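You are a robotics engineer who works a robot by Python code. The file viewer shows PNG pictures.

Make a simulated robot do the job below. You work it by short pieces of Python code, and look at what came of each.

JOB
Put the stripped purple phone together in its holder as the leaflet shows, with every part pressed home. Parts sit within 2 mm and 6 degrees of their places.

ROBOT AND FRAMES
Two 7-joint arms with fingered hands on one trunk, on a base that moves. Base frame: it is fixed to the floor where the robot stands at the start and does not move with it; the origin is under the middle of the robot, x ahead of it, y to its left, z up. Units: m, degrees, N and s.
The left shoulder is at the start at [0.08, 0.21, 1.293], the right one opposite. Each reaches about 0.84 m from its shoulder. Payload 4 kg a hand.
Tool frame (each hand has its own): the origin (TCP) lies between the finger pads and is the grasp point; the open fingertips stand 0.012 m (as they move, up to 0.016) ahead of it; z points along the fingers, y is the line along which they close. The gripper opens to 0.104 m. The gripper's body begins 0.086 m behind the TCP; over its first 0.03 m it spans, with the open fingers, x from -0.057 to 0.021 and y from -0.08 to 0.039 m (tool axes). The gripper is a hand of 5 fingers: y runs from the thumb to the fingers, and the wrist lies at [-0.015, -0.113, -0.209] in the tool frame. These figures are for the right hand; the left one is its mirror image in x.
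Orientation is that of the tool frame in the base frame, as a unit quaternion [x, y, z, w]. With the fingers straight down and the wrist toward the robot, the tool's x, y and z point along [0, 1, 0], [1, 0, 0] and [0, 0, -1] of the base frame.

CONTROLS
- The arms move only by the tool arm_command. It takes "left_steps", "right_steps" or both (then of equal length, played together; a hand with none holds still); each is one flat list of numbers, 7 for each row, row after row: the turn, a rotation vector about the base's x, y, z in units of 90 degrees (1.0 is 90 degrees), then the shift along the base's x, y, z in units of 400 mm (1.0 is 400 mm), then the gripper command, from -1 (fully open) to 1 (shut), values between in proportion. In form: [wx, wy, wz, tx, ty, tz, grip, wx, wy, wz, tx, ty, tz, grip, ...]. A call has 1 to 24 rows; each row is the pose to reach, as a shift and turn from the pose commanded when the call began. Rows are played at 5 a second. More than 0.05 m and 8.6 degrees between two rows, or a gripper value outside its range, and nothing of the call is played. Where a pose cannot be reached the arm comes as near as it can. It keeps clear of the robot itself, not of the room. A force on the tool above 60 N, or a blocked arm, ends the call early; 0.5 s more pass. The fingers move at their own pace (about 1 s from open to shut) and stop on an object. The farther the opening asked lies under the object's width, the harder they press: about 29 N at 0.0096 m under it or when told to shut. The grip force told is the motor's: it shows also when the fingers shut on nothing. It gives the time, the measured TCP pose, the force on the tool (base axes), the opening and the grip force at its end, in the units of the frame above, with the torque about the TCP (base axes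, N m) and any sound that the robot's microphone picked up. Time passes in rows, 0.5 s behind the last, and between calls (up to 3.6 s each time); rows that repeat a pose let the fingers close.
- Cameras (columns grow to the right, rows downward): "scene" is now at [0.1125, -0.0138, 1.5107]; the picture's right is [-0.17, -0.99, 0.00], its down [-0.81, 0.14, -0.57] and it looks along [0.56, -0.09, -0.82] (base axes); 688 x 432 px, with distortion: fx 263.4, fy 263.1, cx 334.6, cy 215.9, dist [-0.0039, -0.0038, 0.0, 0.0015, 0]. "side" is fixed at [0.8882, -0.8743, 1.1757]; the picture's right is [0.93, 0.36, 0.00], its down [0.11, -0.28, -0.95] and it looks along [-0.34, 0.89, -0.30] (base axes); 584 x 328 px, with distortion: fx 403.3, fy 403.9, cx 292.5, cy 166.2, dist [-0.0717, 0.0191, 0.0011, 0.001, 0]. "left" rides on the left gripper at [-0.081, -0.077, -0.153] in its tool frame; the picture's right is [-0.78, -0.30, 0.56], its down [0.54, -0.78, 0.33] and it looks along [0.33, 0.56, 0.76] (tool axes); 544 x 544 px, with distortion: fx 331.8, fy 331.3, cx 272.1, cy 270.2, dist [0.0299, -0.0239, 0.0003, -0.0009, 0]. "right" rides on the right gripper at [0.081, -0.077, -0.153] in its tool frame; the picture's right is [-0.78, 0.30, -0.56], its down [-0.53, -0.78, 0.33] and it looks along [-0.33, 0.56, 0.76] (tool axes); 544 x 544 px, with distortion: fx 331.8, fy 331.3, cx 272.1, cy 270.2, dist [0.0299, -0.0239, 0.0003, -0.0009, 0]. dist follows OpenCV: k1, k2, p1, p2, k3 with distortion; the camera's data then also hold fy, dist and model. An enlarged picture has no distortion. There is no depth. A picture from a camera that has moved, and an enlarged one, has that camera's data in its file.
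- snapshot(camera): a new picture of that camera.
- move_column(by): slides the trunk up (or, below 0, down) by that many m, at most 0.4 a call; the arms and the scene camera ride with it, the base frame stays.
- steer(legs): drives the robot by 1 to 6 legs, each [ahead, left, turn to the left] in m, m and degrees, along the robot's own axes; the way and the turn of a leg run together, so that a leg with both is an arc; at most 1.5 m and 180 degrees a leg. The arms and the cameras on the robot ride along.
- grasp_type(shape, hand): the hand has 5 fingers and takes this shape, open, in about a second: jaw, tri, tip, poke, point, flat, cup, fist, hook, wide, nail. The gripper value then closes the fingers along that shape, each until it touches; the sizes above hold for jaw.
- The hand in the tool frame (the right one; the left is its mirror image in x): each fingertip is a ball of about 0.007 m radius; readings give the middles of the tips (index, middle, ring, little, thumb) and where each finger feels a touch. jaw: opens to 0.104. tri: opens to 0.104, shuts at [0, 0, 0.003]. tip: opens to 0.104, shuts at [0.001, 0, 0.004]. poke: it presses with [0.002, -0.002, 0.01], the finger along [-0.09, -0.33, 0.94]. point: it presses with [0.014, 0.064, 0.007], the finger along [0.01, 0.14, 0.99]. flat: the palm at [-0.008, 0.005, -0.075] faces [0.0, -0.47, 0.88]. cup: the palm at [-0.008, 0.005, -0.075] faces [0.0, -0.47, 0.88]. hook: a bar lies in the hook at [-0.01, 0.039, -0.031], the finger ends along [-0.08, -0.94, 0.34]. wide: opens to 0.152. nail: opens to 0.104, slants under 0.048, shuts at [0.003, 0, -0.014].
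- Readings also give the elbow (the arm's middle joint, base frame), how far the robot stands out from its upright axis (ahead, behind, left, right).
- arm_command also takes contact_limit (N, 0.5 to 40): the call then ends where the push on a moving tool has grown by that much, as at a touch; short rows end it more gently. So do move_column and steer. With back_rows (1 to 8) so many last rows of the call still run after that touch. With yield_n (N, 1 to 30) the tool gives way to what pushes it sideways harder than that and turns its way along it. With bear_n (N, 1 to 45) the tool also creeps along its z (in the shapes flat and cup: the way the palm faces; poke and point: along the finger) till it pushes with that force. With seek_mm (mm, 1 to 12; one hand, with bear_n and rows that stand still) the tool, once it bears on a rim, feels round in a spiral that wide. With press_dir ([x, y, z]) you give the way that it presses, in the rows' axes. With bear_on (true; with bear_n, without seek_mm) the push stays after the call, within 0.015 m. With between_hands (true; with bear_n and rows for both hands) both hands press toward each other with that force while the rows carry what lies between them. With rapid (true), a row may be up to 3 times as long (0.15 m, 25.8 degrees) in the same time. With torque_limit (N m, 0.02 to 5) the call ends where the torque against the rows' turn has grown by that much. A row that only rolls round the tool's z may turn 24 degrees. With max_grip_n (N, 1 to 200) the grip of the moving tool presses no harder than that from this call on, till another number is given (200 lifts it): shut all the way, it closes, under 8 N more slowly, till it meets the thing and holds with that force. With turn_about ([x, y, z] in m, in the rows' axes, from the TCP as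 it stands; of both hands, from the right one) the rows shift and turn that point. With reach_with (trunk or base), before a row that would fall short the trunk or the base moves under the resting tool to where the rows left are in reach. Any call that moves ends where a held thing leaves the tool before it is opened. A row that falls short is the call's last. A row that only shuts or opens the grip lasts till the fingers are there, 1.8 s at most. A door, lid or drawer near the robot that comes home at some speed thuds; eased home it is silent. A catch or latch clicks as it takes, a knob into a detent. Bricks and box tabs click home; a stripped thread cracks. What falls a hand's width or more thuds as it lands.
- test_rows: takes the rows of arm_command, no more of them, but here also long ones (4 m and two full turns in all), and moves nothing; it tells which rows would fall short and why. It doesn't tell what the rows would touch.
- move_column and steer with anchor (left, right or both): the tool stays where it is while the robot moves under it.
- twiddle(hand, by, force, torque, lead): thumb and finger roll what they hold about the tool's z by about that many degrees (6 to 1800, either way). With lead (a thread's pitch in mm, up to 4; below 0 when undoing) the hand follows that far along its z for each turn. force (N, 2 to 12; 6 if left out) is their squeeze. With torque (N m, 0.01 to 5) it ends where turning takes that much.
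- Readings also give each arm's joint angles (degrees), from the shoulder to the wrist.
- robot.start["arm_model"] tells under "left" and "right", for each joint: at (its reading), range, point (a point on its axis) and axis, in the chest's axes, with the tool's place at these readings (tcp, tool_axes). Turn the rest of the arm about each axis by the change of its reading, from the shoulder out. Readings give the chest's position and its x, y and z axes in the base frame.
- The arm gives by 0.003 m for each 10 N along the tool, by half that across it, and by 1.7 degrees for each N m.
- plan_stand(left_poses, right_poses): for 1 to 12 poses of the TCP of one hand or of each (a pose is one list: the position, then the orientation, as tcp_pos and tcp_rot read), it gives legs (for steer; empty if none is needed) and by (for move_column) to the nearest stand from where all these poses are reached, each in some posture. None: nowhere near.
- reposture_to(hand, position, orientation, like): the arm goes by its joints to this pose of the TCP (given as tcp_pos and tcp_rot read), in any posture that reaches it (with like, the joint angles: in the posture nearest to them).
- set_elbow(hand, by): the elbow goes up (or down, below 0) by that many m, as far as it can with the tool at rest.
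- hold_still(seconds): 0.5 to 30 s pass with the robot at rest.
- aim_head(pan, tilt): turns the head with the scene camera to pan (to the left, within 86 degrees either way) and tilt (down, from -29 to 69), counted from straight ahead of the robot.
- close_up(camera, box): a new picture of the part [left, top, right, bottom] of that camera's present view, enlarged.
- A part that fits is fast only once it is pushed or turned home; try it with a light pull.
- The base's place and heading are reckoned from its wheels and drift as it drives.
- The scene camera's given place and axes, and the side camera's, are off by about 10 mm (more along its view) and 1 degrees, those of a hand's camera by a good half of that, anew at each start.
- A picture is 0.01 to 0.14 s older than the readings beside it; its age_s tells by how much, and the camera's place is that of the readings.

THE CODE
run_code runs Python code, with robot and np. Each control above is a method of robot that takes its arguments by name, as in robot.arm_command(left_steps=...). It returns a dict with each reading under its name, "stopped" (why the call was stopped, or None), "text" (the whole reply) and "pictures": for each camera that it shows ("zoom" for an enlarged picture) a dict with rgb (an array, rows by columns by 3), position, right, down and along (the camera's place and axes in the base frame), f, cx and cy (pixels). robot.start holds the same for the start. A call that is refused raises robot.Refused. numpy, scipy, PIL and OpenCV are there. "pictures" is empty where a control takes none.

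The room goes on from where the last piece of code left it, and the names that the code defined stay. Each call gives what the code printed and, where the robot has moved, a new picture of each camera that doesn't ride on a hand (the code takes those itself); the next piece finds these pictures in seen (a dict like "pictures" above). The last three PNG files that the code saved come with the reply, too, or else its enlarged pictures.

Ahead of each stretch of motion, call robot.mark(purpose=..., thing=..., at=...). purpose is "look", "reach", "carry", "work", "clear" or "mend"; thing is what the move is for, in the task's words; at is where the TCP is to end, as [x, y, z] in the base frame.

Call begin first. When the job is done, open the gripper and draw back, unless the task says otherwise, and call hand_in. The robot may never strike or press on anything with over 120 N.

Request:
begin()

```text
The code runs in /workdir/runs/start0.
time: 0.0
left_tcp_pos: [0.4542, 0.137, 1.0455]
left_tcp_rot: [0.707, 0.707, 0.0, 0.0]
left_wrist_force: [-0.5, 1.0, 0.1]
left_moment: [0.01, 0.03, -0.02]
left_gripper_width: 0.1036
left_gripper_force: 0.1
left_shape: jaw
left_fingertips: [[-0.0065, 0.0586, 0.0028], [0.0112, 0.0589, 0.0038], [0.0282, 0.0596, 0.0001], [0.0436, 0.0576, -0.0189], [0.0003, -0.0594, 0.0018]]
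left_joint angles: [-6.7, 22.2, -6.6, 119.6, -5.9, -105.4, 10.2]
left_elbow: [0.1733, 0.2028, 1.0086]
right_tcp_pos: [0.4365, -0.2721, 1.0817]
right_tcp_rot: [0.707, 0.707, -0.001, 0.0]
right_wrist_force: [0.7, 0.6, -0.8]
right_moment: [-0.02, 0.01, -0.01]
right_gripper_width: 0.1036
right_gripper_force: 0.0
right_shape: jaw
right_fingertips: [[0.0052, 0.0576, 0.0032], [-0.0111, 0.0588, 0.0039], [-0.0283, 0.0582, 0.0004], [-0.043, 0.0565, -0.0185], [0.0009, -0.059, 0.0016]]
right_joint angles: [17.6, 28.4, 0.0, 122.6, 11.6, -114.8, -9.3]
right_elbow: [0.198, -0.2476, 1.0205]
trunk travel left (down, up): [-0.668, 0.172]
robot x, y, heading: [-0.0026, -0.0013, 0.0]
stands out: [0.53, 0.27, 0.281, 0.335]
chest position: [0.0024, -0.0009, 1.2944]
chest axes: [[1.0, 0.0, -0.0022], [0.0, 1.0, 0.0003], [0.0022, -0.0003, 1.0]]
head pan, tilt: [-9.5, 55.4]
at 0 s; pictures: scene, side
```

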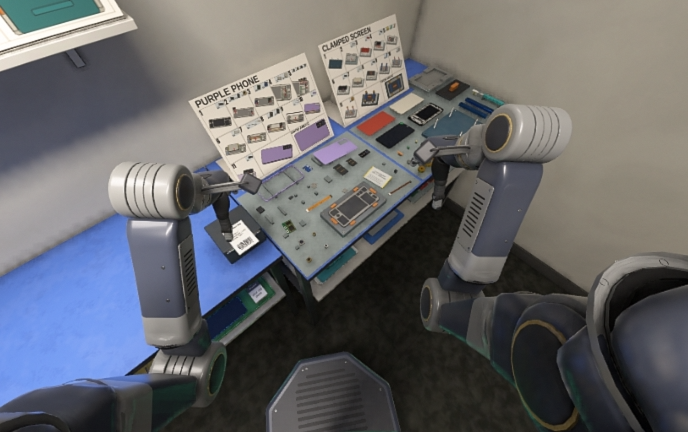

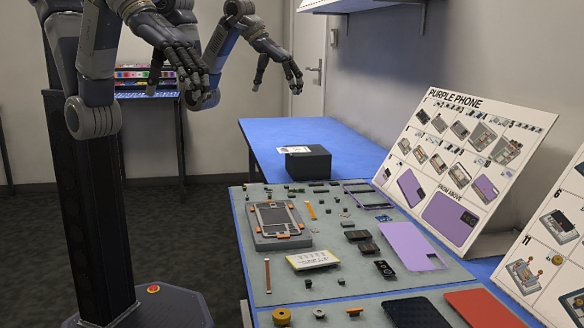

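```python
from PIL import Image
import cv2, os
print(robot.start.keys())
r=robot.close_up(camera='scene', box=[185,50,345,190])
z=r['pictures']['zoom']; print(z['rgb'].shape, {k:v for k,v in z.items() if k!='rgb'})
Image.fromarray(z['rgb']).save('a.png')
r=robot.close_up(camera='side', box=[370,80,565,260])
z=r['pictures']['zoom']; print(z['rgb'].shape)
Image.fromarray(z['rgb']).save('b.png')
r=robot.close_up(camera='scene', box=[240,130,430,280])
z=r['pictures']['zoom']; print(z['rgb'].shape)
Image.fromarray(z['rgb']).save('c.png')
```

```text
dict_keys(['stopped', 'text', 'time', 'left_tcp_pos', 'left_tcp_rot', 'left_wrist_force', 'left_moment', 'left_gripper_width', 'left_gripper_force', 'left_shape', 'left_fingertips', 'left_joint angles', 'left_elbow', 'right_tcp_pos', 'right_tcp_rot', 'right_wrist_force', 'right_moment', 'right_gripper_width', 'right_gripper_force', 'right_shape', 'right_fingertips', 'right_joint angles', 'right_elbow', 'trunk travel left (down, up)', 'robot x, y, heading', 'stands out', 'chest position', 'chest axes', 'head pan, tilt', 'pictures', 'arm_model'])
(433, 688, 3) {'position': array([ 0.1125, -0.0138,  1.5107]), 'right': array([-0.1652, -0.9863,  0.    ]), 'down': array([-0.8129,  0.1362, -0.5663]), 'along': array([ 0.5585, -0.0936, -0.8242]), 'f': 807.4, 'cx': 559.2, 'cy': 512.5, 'age_s': 0.034}
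(327, 584, 3)
(433, 688, 3)
at 0 s; pictures: a.png, b.png, c.png
```

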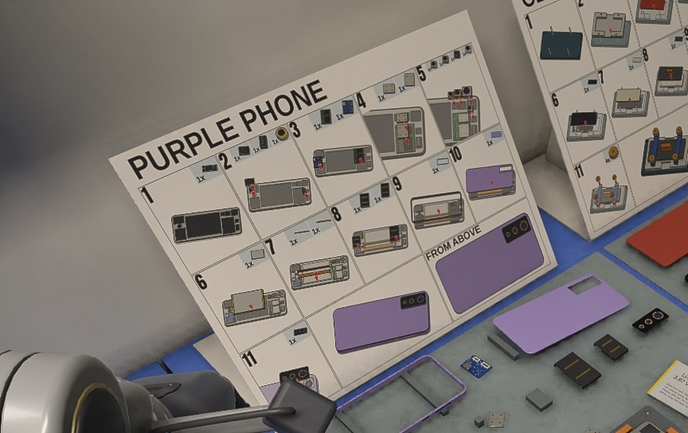

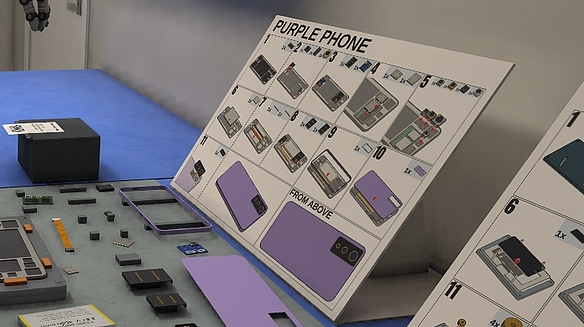

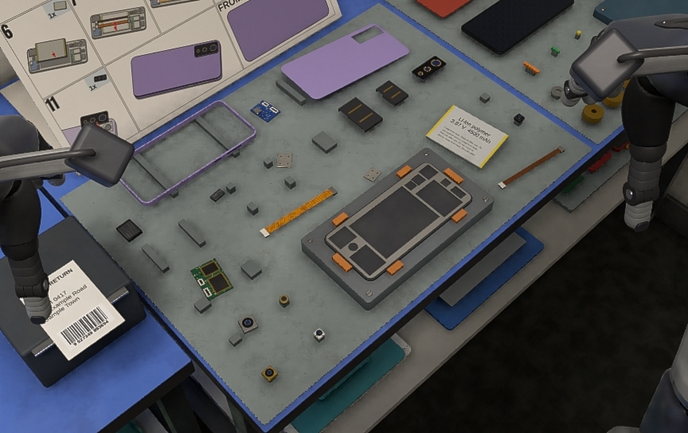

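```python
def zoom(cam, box, name=None, up=1):
    r=robot.close_up(camera=cam, box=[float(b) for b in box])
    z=r['pictures']['zoom']
    if name:
        im=Image.fromarray(z['rgb'])
        if up!=1: im=im.resize((int(im.width*up),int(im.height*up)),Image.LANCZOS)
        im.save(name)
    return z
z=zoom('scene',[195,80,275,130],'a.png',2);print(z['f'])
z=zoom('scene',[250,62,330,112],'b.png',2);print(z['f'])
z=zoom('scene',[210,110,290,160],'c.png',2);print(z['f'])
```

```text
2243.2
2252.7
2250.3
at 0 s; pictures: a.png, b.png, c.png
```

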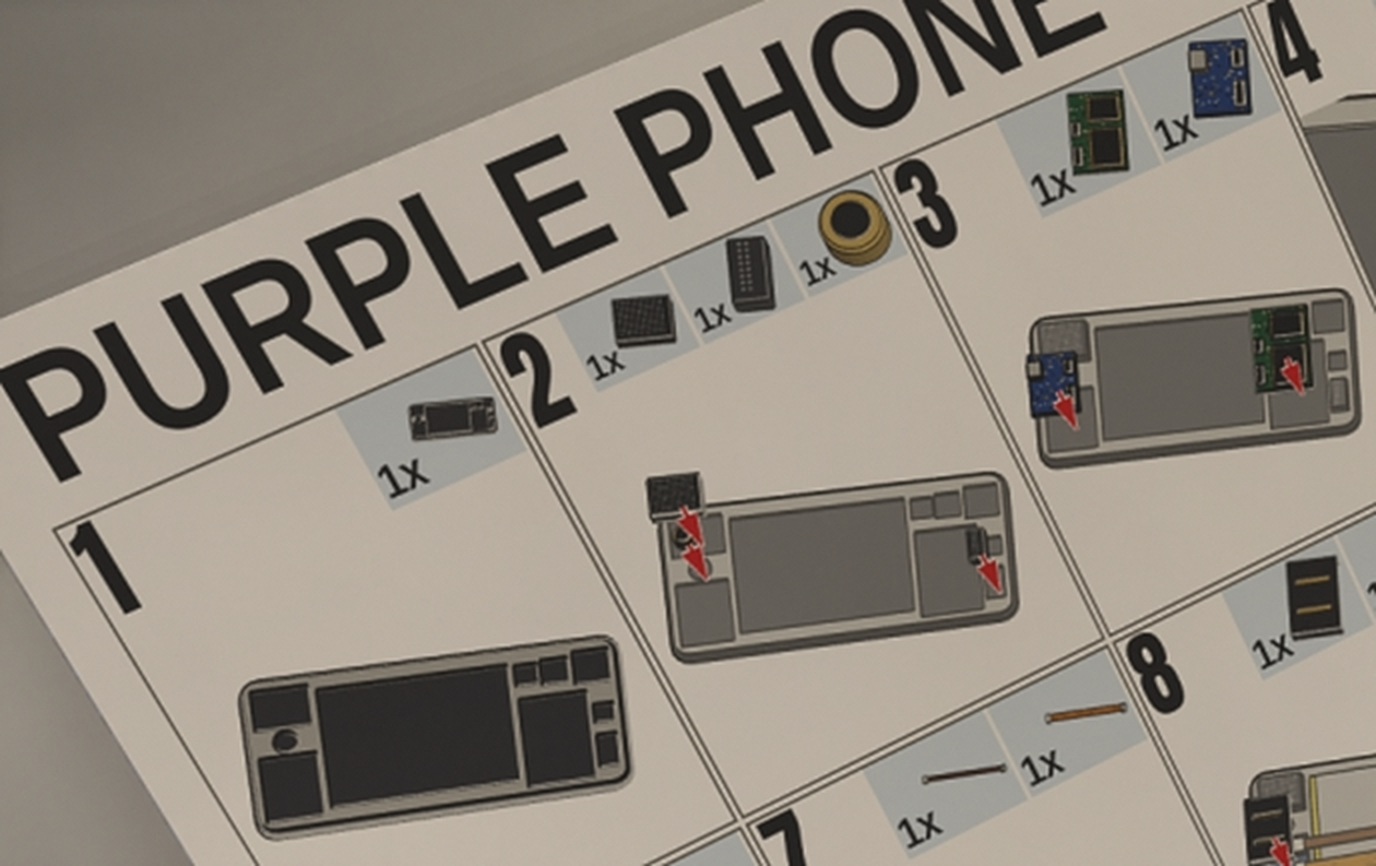

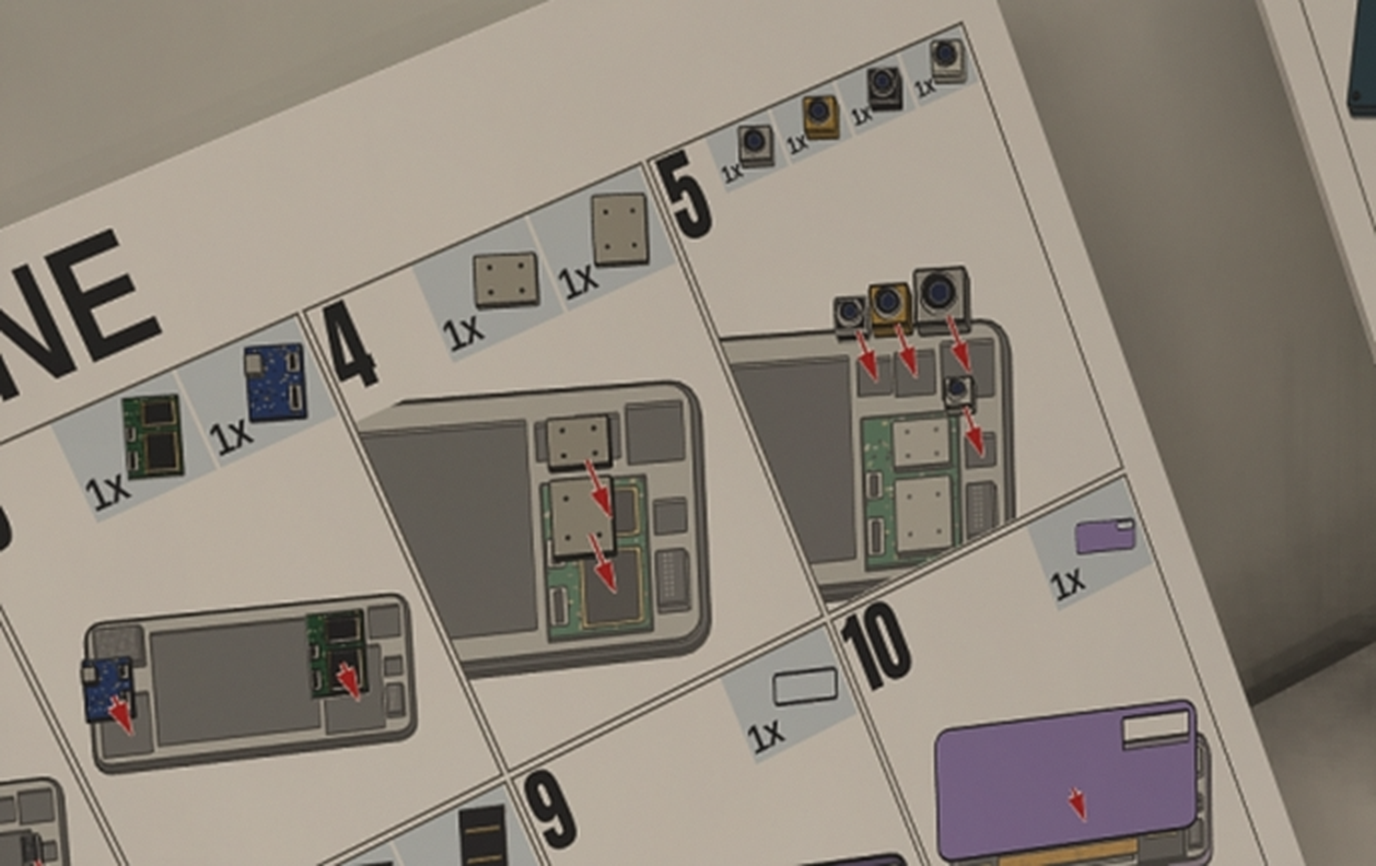

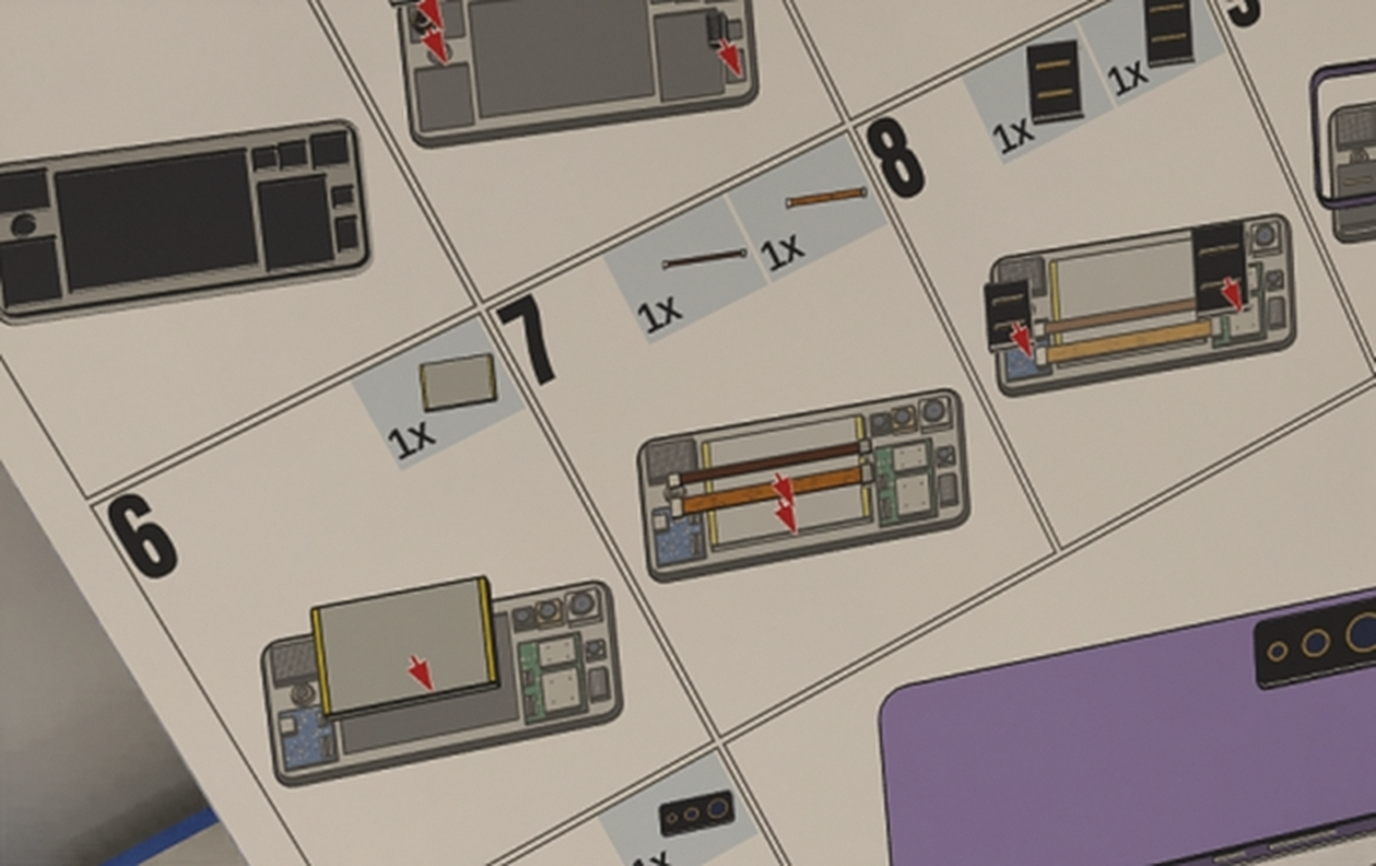

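```python
z=zoom('scene',[265,95,335,140],'a.png',2);print(z['f'])
z=zoom('scene',[225,140,295,185],'b.png',2);print(z['f'])
z=zoom('scene',[275,112,345,157],'c.png',2);print(z['f'])
```

```text
2518.6
2523.3
2523.3
at 0 s; pictures: a.png, b.png, c.png
```

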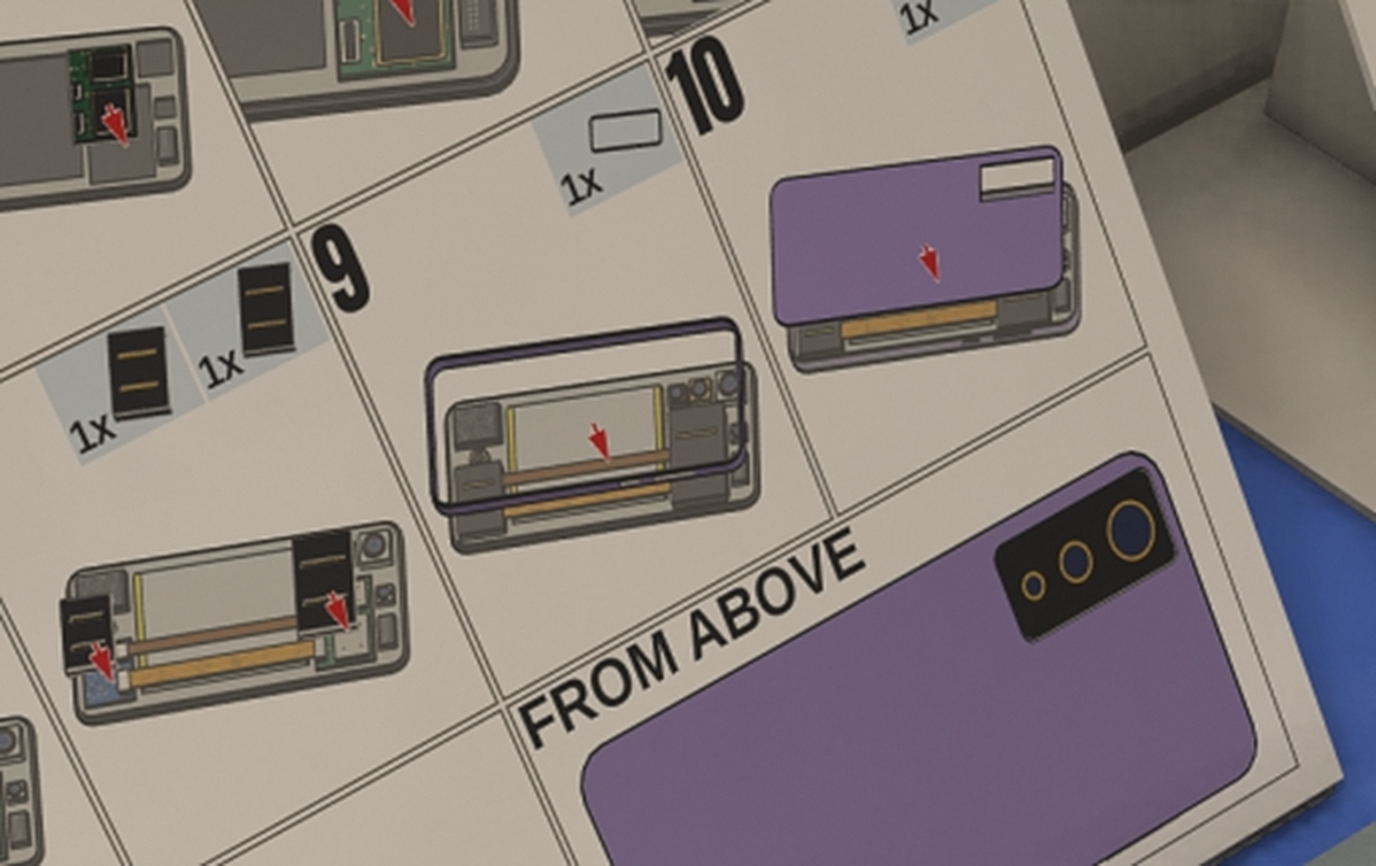

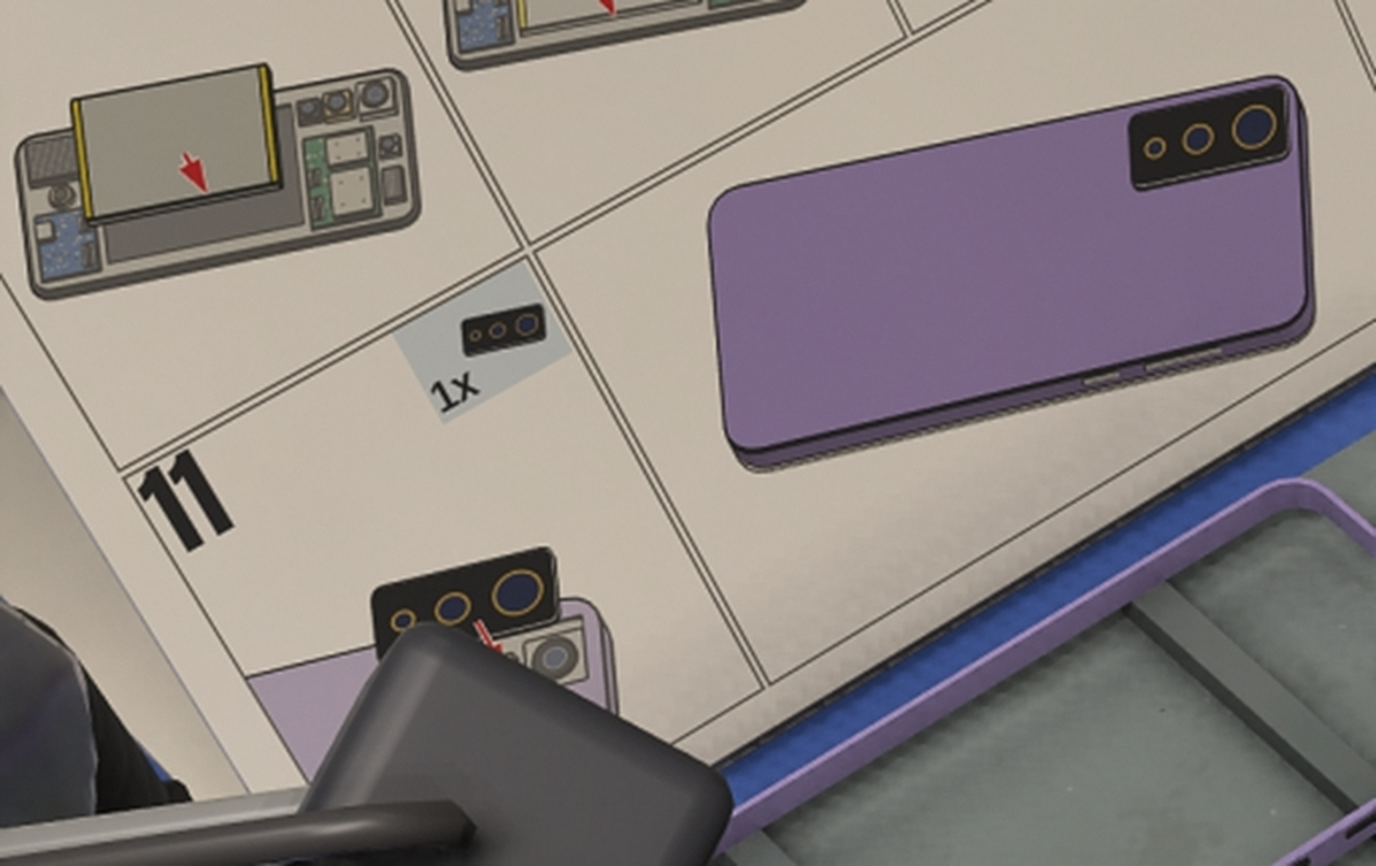

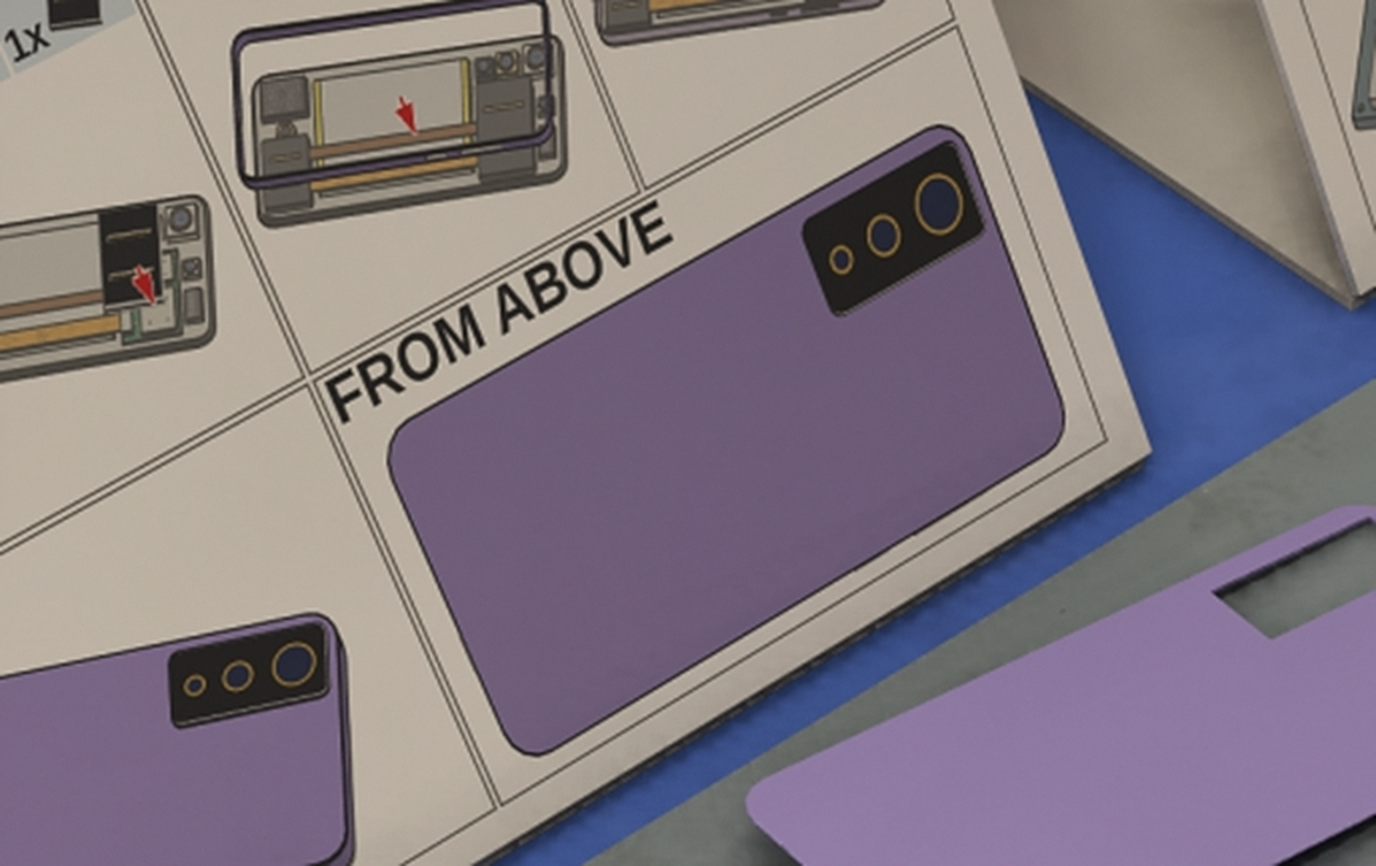

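```python
z=zoom('scene',[310,178,400,243],'a.png',2);print(z['f'])
z=zoom('scene',[250,195,340,265],'b.png',2);print(z['f'])
z=zoom('scene',[305,135,405,200],'c.png',2);print(z['f'])
```

```text
1752.2
1627.3
1752.2
at 0 s; pictures: a.png, b.png, c.png
```

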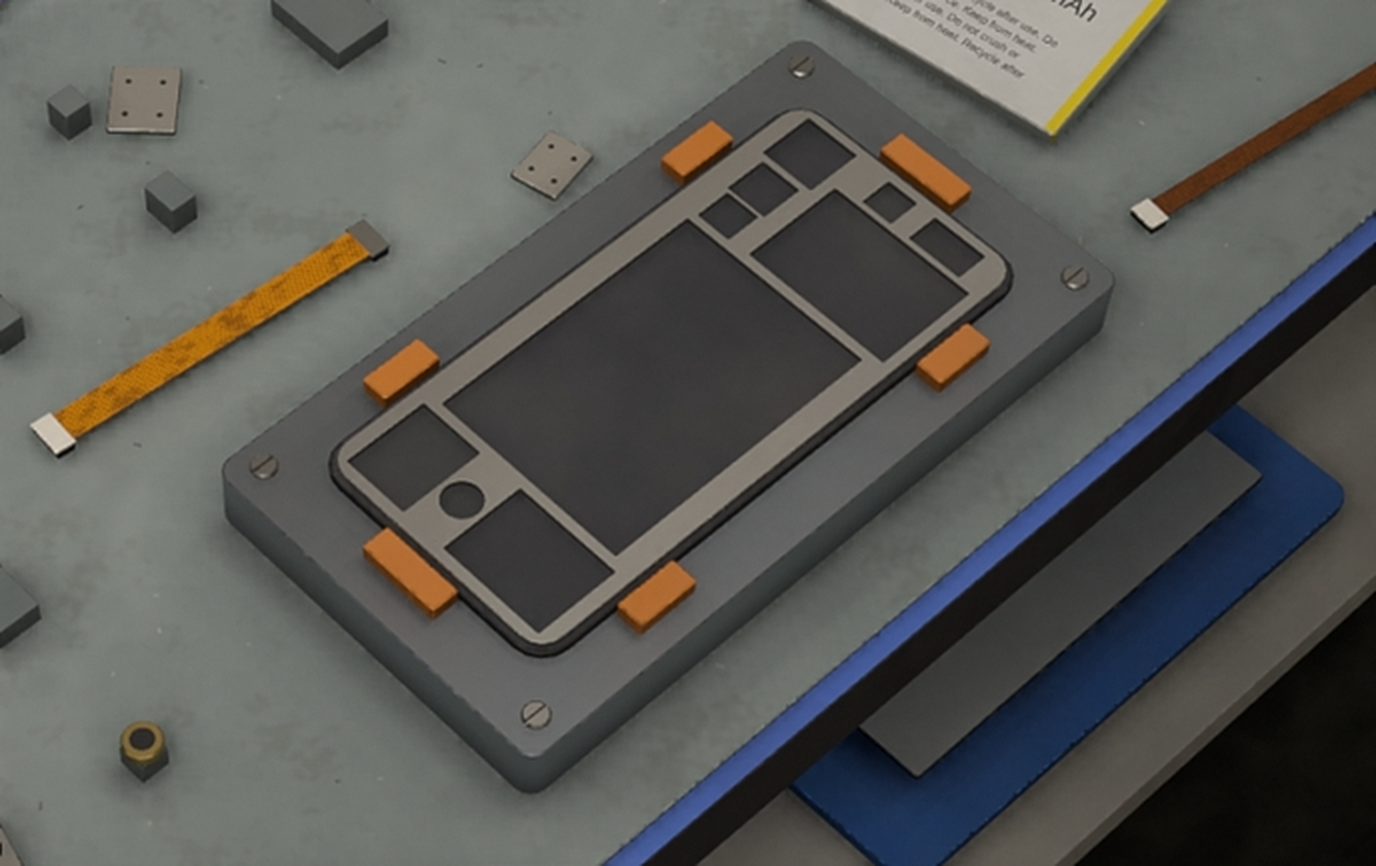

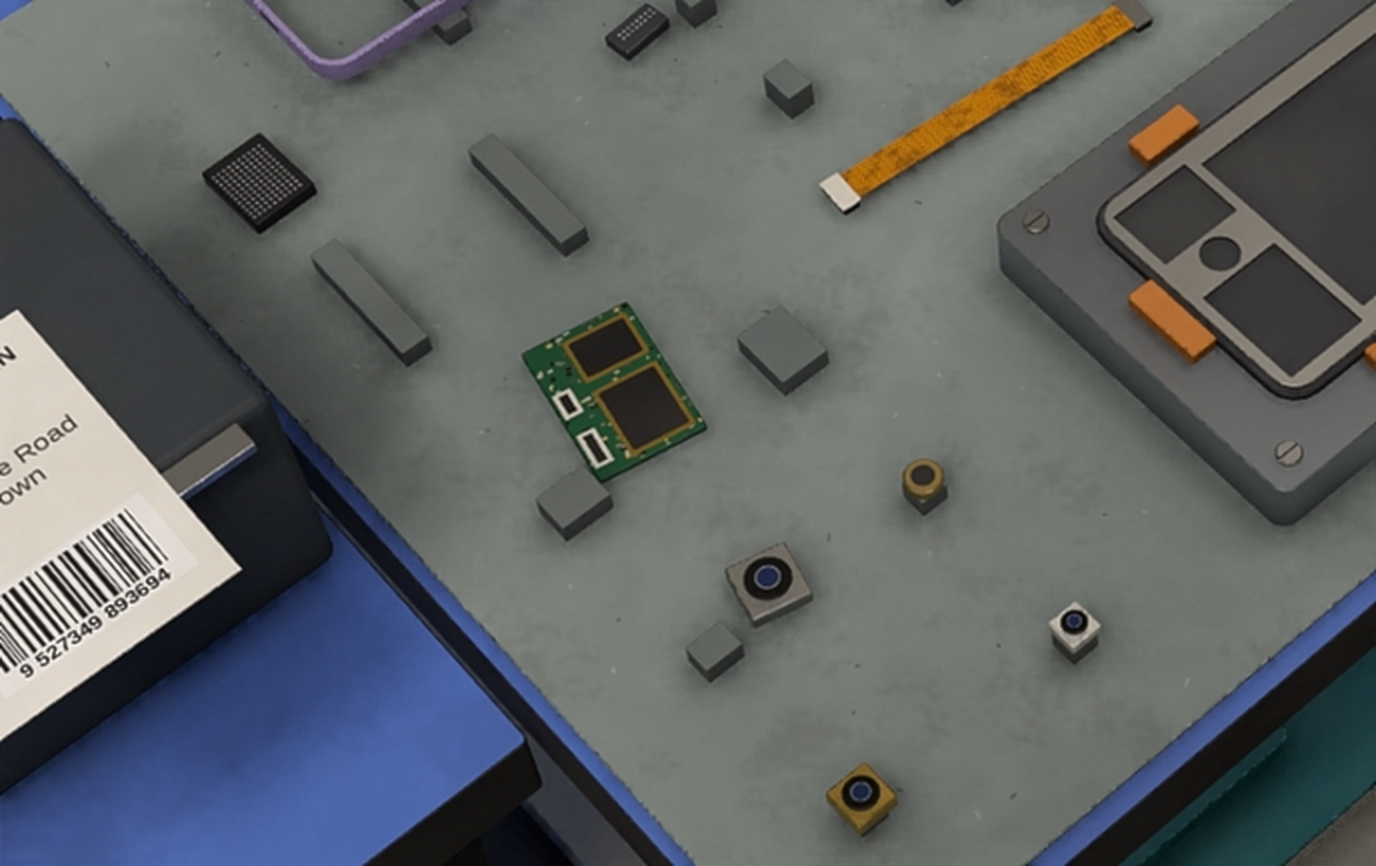

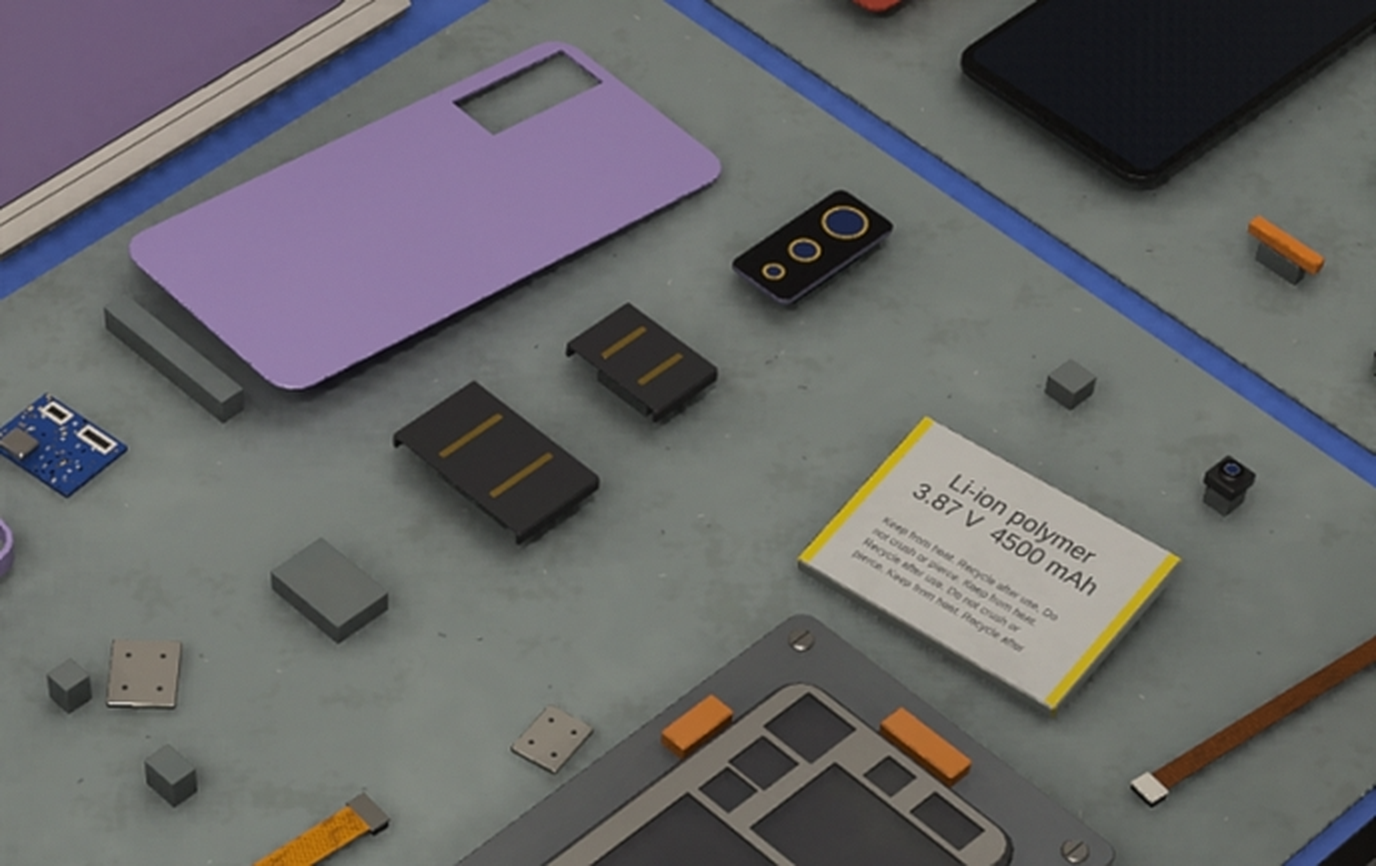

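```python
z=zoom('side',[230,175,340,237],'a.png',2);print(z['f'])
z=zoom('side',[310,175,420,237],'b.png',2);print(z['f'])
z=zoom('side',[240,220,410,316],'c.png',2);print(z['f'])
```

```text
2122.5
2113.7
1349.0
at 0 s; pictures: a.png, b.png, c.png
```

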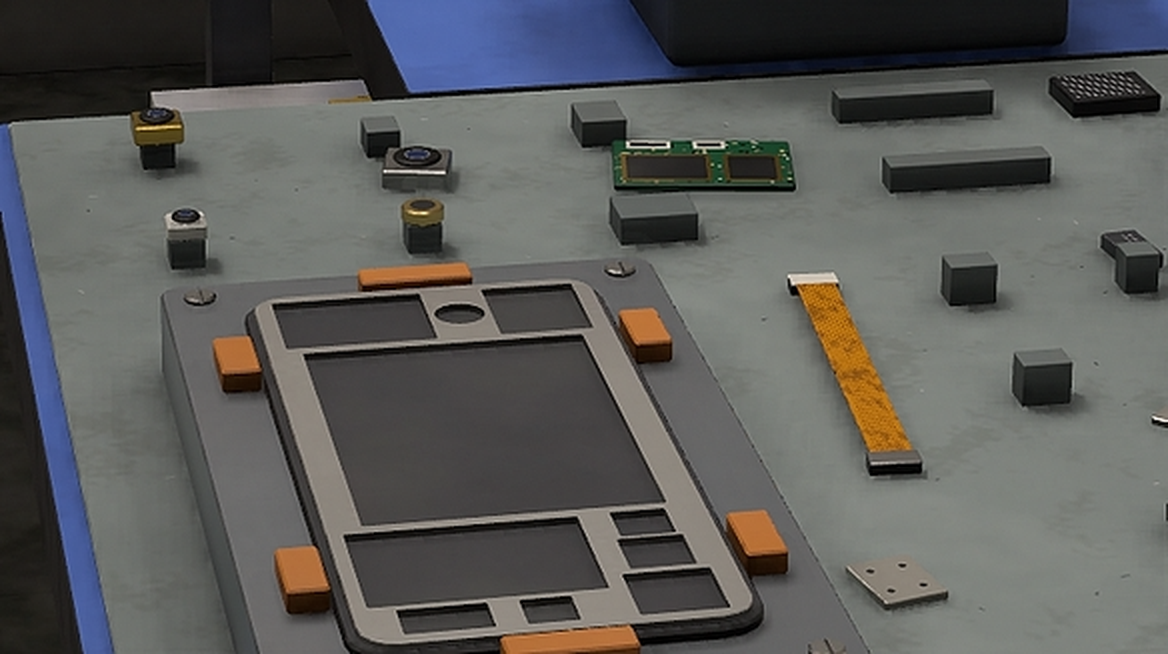

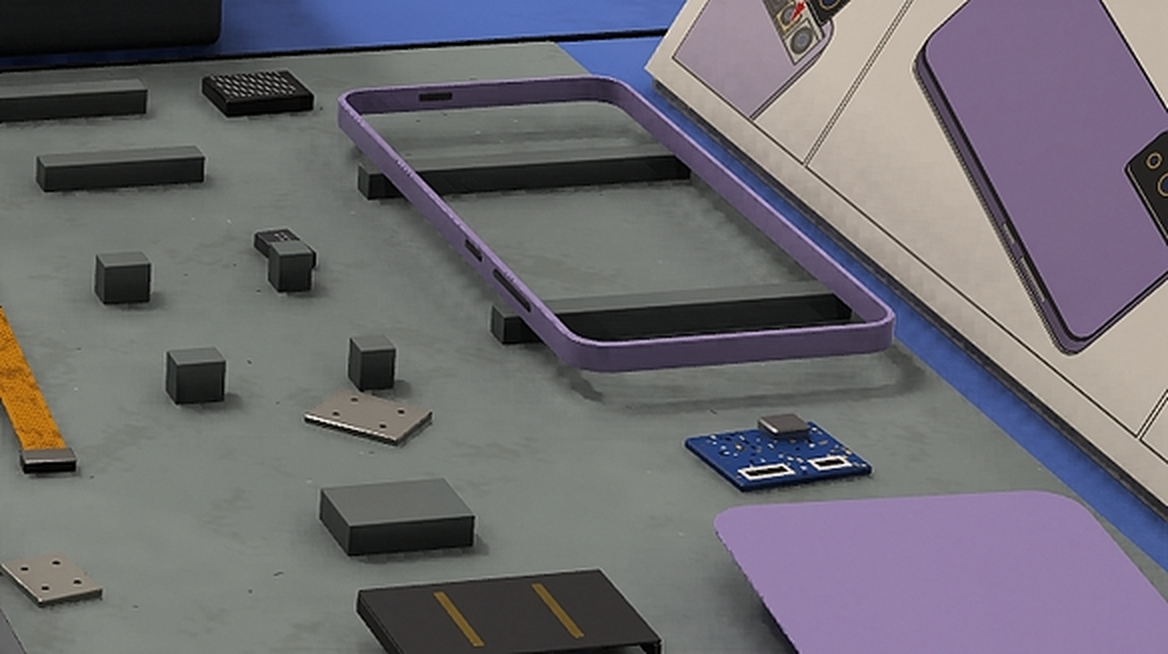

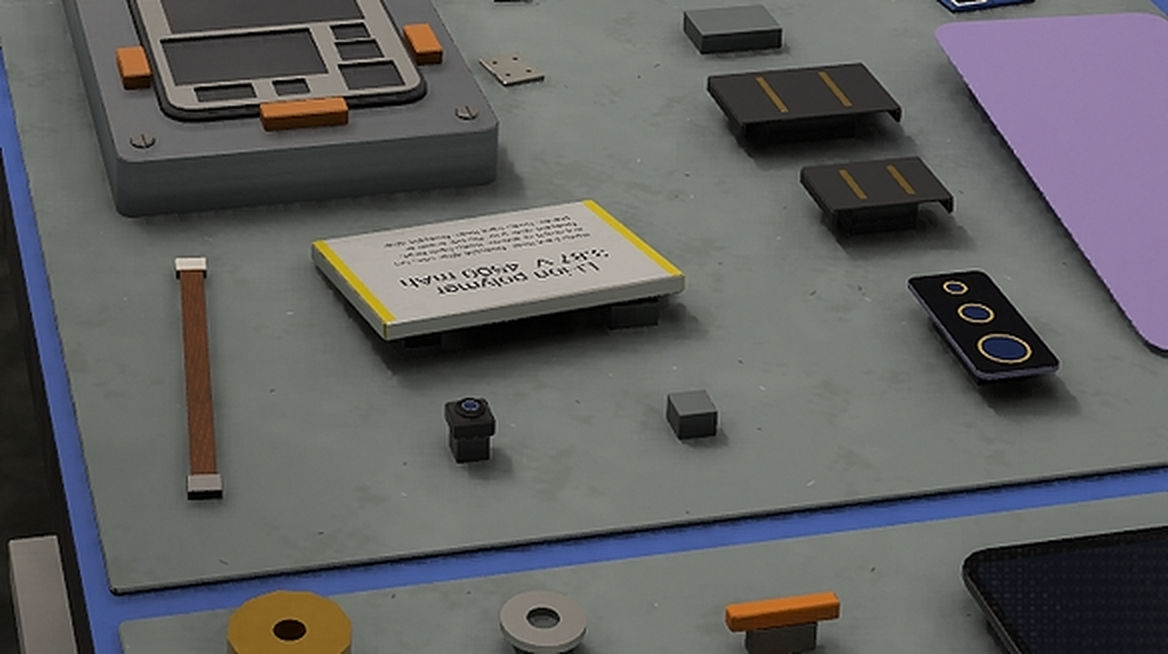

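```python
np.set_printoptions(precision=4,suppress=True,linewidth=160)
from scipy.spatial.transform import Rotation as Rot
def ray(z,u,v):
    d=np.array(z['along'])+np.array(z['right'])*(u-z['cx'])/z['f']+np.array(z['down'])*(v-z['cy'])/z.get('fy',z['f'])
    return np.array(z['position']), d/np.linalg.norm(d)
def onz(z,u,v,h):
    p,d=ray(z,u,v); return p+d*(h-p[2])/d[2]
def tri(rays):
    A=np.zeros((3,3));b=np.zeros(3)
    for p,d in rays:
        M=np.eye(3)-np.outer(d,d);A+=M;b+=M@p
    x=np.linalg.solve(A,b)
    return x,[np.linalg.norm(np.cross(x-p,d)) for p,d in rays]
zs=zoom('scene',[310,178,400,243]); zd=zoom('side',[230,175,340,237]); zd2=zoom('side',[240,220,410,316])
h2=lambda u,v:((u+.5)/2-.5,(v+.5)/2-.5)
for a,(zz,b) in [((263,465),(zd,(620,269))),((536,714),(zd,(199,297))),((801,66),(zd2,(467,112))),((1074,277),(zd2,(142,140))),((143,738),(zd,(423,205)))]:
    print(tri([ray(zs,*h2(*a)),ray(zz,*h2(*b))]))
print(robot.start['arm_model'])
print({k:v for k,v in robot.start['pictures']['scene'].items() if k!='rgb'})
```

```text
(array([ 0.5806, -0.063 ,  0.8258]), [np.float64(0.012705286629309757), np.float64(0.012705286629309715)])
(array([ 0.5035, -0.1147,  0.8263]), [np.float64(0.011816719089565764), np.float64(0.011816719089565745)])
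(array([ 0.6811, -0.2171,  0.8265]), [np.float64(0.013057443517258198), np.float64(0.01305744351725821)])
(array([ 0.6043, -0.2686,  0.8271]), [np.float64(0.012150796650334025), np.float64(0.012150796650333763)])
(array([ 0.5165, -0.026 ,  0.8175]), [np.float64(0.012155051123712207), np.float64(0.012155051123712323)])
{'left': {'at': [-6.7, 22.23, -6.6, 119.6, -5.88, -105.42, 10.2], 'range': [[-107.0, 107.0], [-66.0, 124.0], [-147.0, 147.0], [2.0, 147.0], [-164.0, 164.0], [-115.0, 115.0], [-172.0, 172.0]], 'point': [[0.0771, 0.2105, 0.0702], [0.0772, 0.2105, 0.0002], [0.1112, 0.2065, -0.083], [0.1725, 0.2015, -0.2848], [0.2142, 0.1881, -0.1971], [0.3356, 0.1534, -0.0369], [0.3779, 0.1533, -0.0926]], 'axis': [[-0.0022, 0.0003, 1.0], [-0.1166, -0.9932, 0.0001], [-0.3777, 0.0444, 0.9249], [-0.2215, -0.9742, -0.0436], [-0.5951, 0.1705, -0.7853], [-0.1411, -0.9842, -0.1067], [-0.6045, 0.0003, 0.7966]], 'slides': [False, False, False, False, False, False, False], 'tcp': [0.4498, 0.1383, -0.2457], 'tool_axes': [[0.0, 1.0, -0.0003], [1.0, 0.0, 0.0033], [0.0033, -0.0003, -1.0]]}, 'right': {'at': [17.62, 28.39, 0.0, 122.61, 11.58, -114.79, -9.32], 'range': [[-107.0, 107.0], [-66.0, 124.0], [-147.0, 147.0], [2.0, 147.0], [-164.0, 164.0], [-115.0, 115.0], [-172.0, 172.0]], 'point': [[0.0771, -0.2095, 0.0703], [0.0772, -0.2095, 0.0003], [0.1182, -0.2225, -0.0787], [0.197, -0.2475, -0.2728], [0.2245, -0.2563, -0.1791], [0.3184, -0.2862, -0.0005], [0.3607, -0.2862, -0.0562]], 'axis': [[0.0022, -0.0003, -1.0], [-0.3027, -0.9531, -0.0003], [0.455, -0.1442, -0.8787], [-0.3028, -0.9531, -0.0003], [0.4602, -0.1465, 0.8756], [-0.1291, -0.9869, -0.0973], [0.6044, -0.0005, -0.7967]], 'slides': [False, False, False, False, False, False, False], 'tcp': [0.4325, -0.2713, -0.2093], 'tool_axes': [[0.0001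, 1.0, -0.0006], [1.0, -0.0001, 0.0032], [0.0032, -0.0006, -1.0]]}}
{'position': array([ 0.1125, -0.0138,  1.5107]), 'right': array([-0.1652, -0.9863,  0.    ]), 'down': array([-0.8129,  0.1362, -0.5663]), 'along': array([ 0.5585, -0.0936, -0.8242]), 'f': 263.4, 'cx': 334.6, 'cy': 215.9, 'fy': 263.1, 'dist': array([-0.0039, -0.0038,  0.    ,  0.0015,  0.    ]), 'model': 'radial', 'age_s': 0.034}
at 0 s; pictures: 017_zoom.png, 018_zoom.png, 019_zoom.png
```

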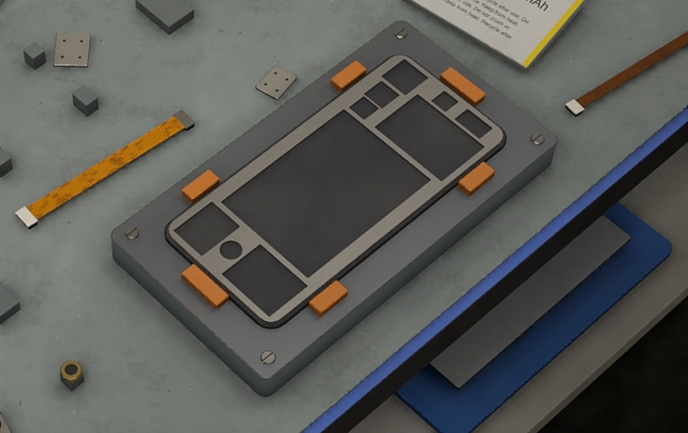

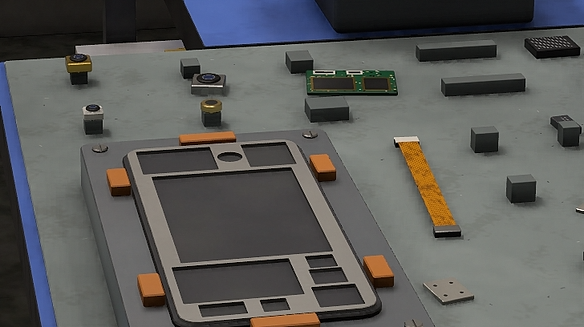

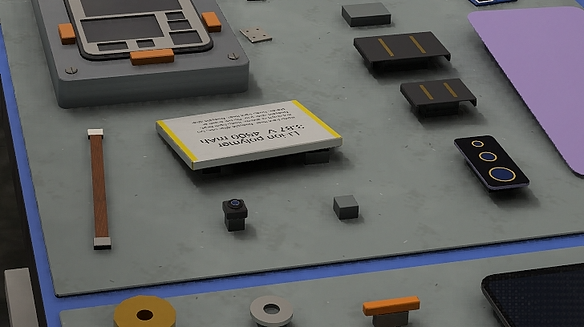

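```python
S0={}
for c in ['left','right']:
    r=robot.snapshot(camera=c); S0[c]=r['pictures'][c]
    print({k:v for k,v in S0[c].items() if k!='rgb'})
    Image.fromarray(S0[c]['rgb']).resize((1088,1088),Image.LANCZOS).save(c+'.png')
print(r['text'])
```

```text
{'position': array([0.378 , 0.0546, 1.1987]), 'right': array([-0.2959, -0.7762, -0.5568]), 'down': array([-0.777 ,  0.5346, -0.3323]), 'along': array([ 0.5555,  0.3343, -0.7614]), 'f': 331.8, 'cx': 272.1, 'cy': 270.2, 'fy': 331.3, 'dist': array([ 0.0299, -0.0239,  0.0003, -0.0009,  0.    ]), 'model': 'radial', 'age_s': 0.023}
{'position': array([ 0.3625, -0.1923,  1.2344]), 'right': array([ 0.2951, -0.7771,  0.556 ]), 'down': array([-0.7784, -0.5329, -0.3317]), 'along': array([ 0.554 , -0.3348, -0.7622]), 'f': 331.8, 'cx': 272.1, 'cy': 270.2, 'fy': 331.3, 'dist': array([ 0.0299, -0.0239,  0.0003, -0.0009,  0.    ]), 'model': 'radial', 'age_s': 0.023}
taken
at 0 s; pictures: left.png, right.png
```

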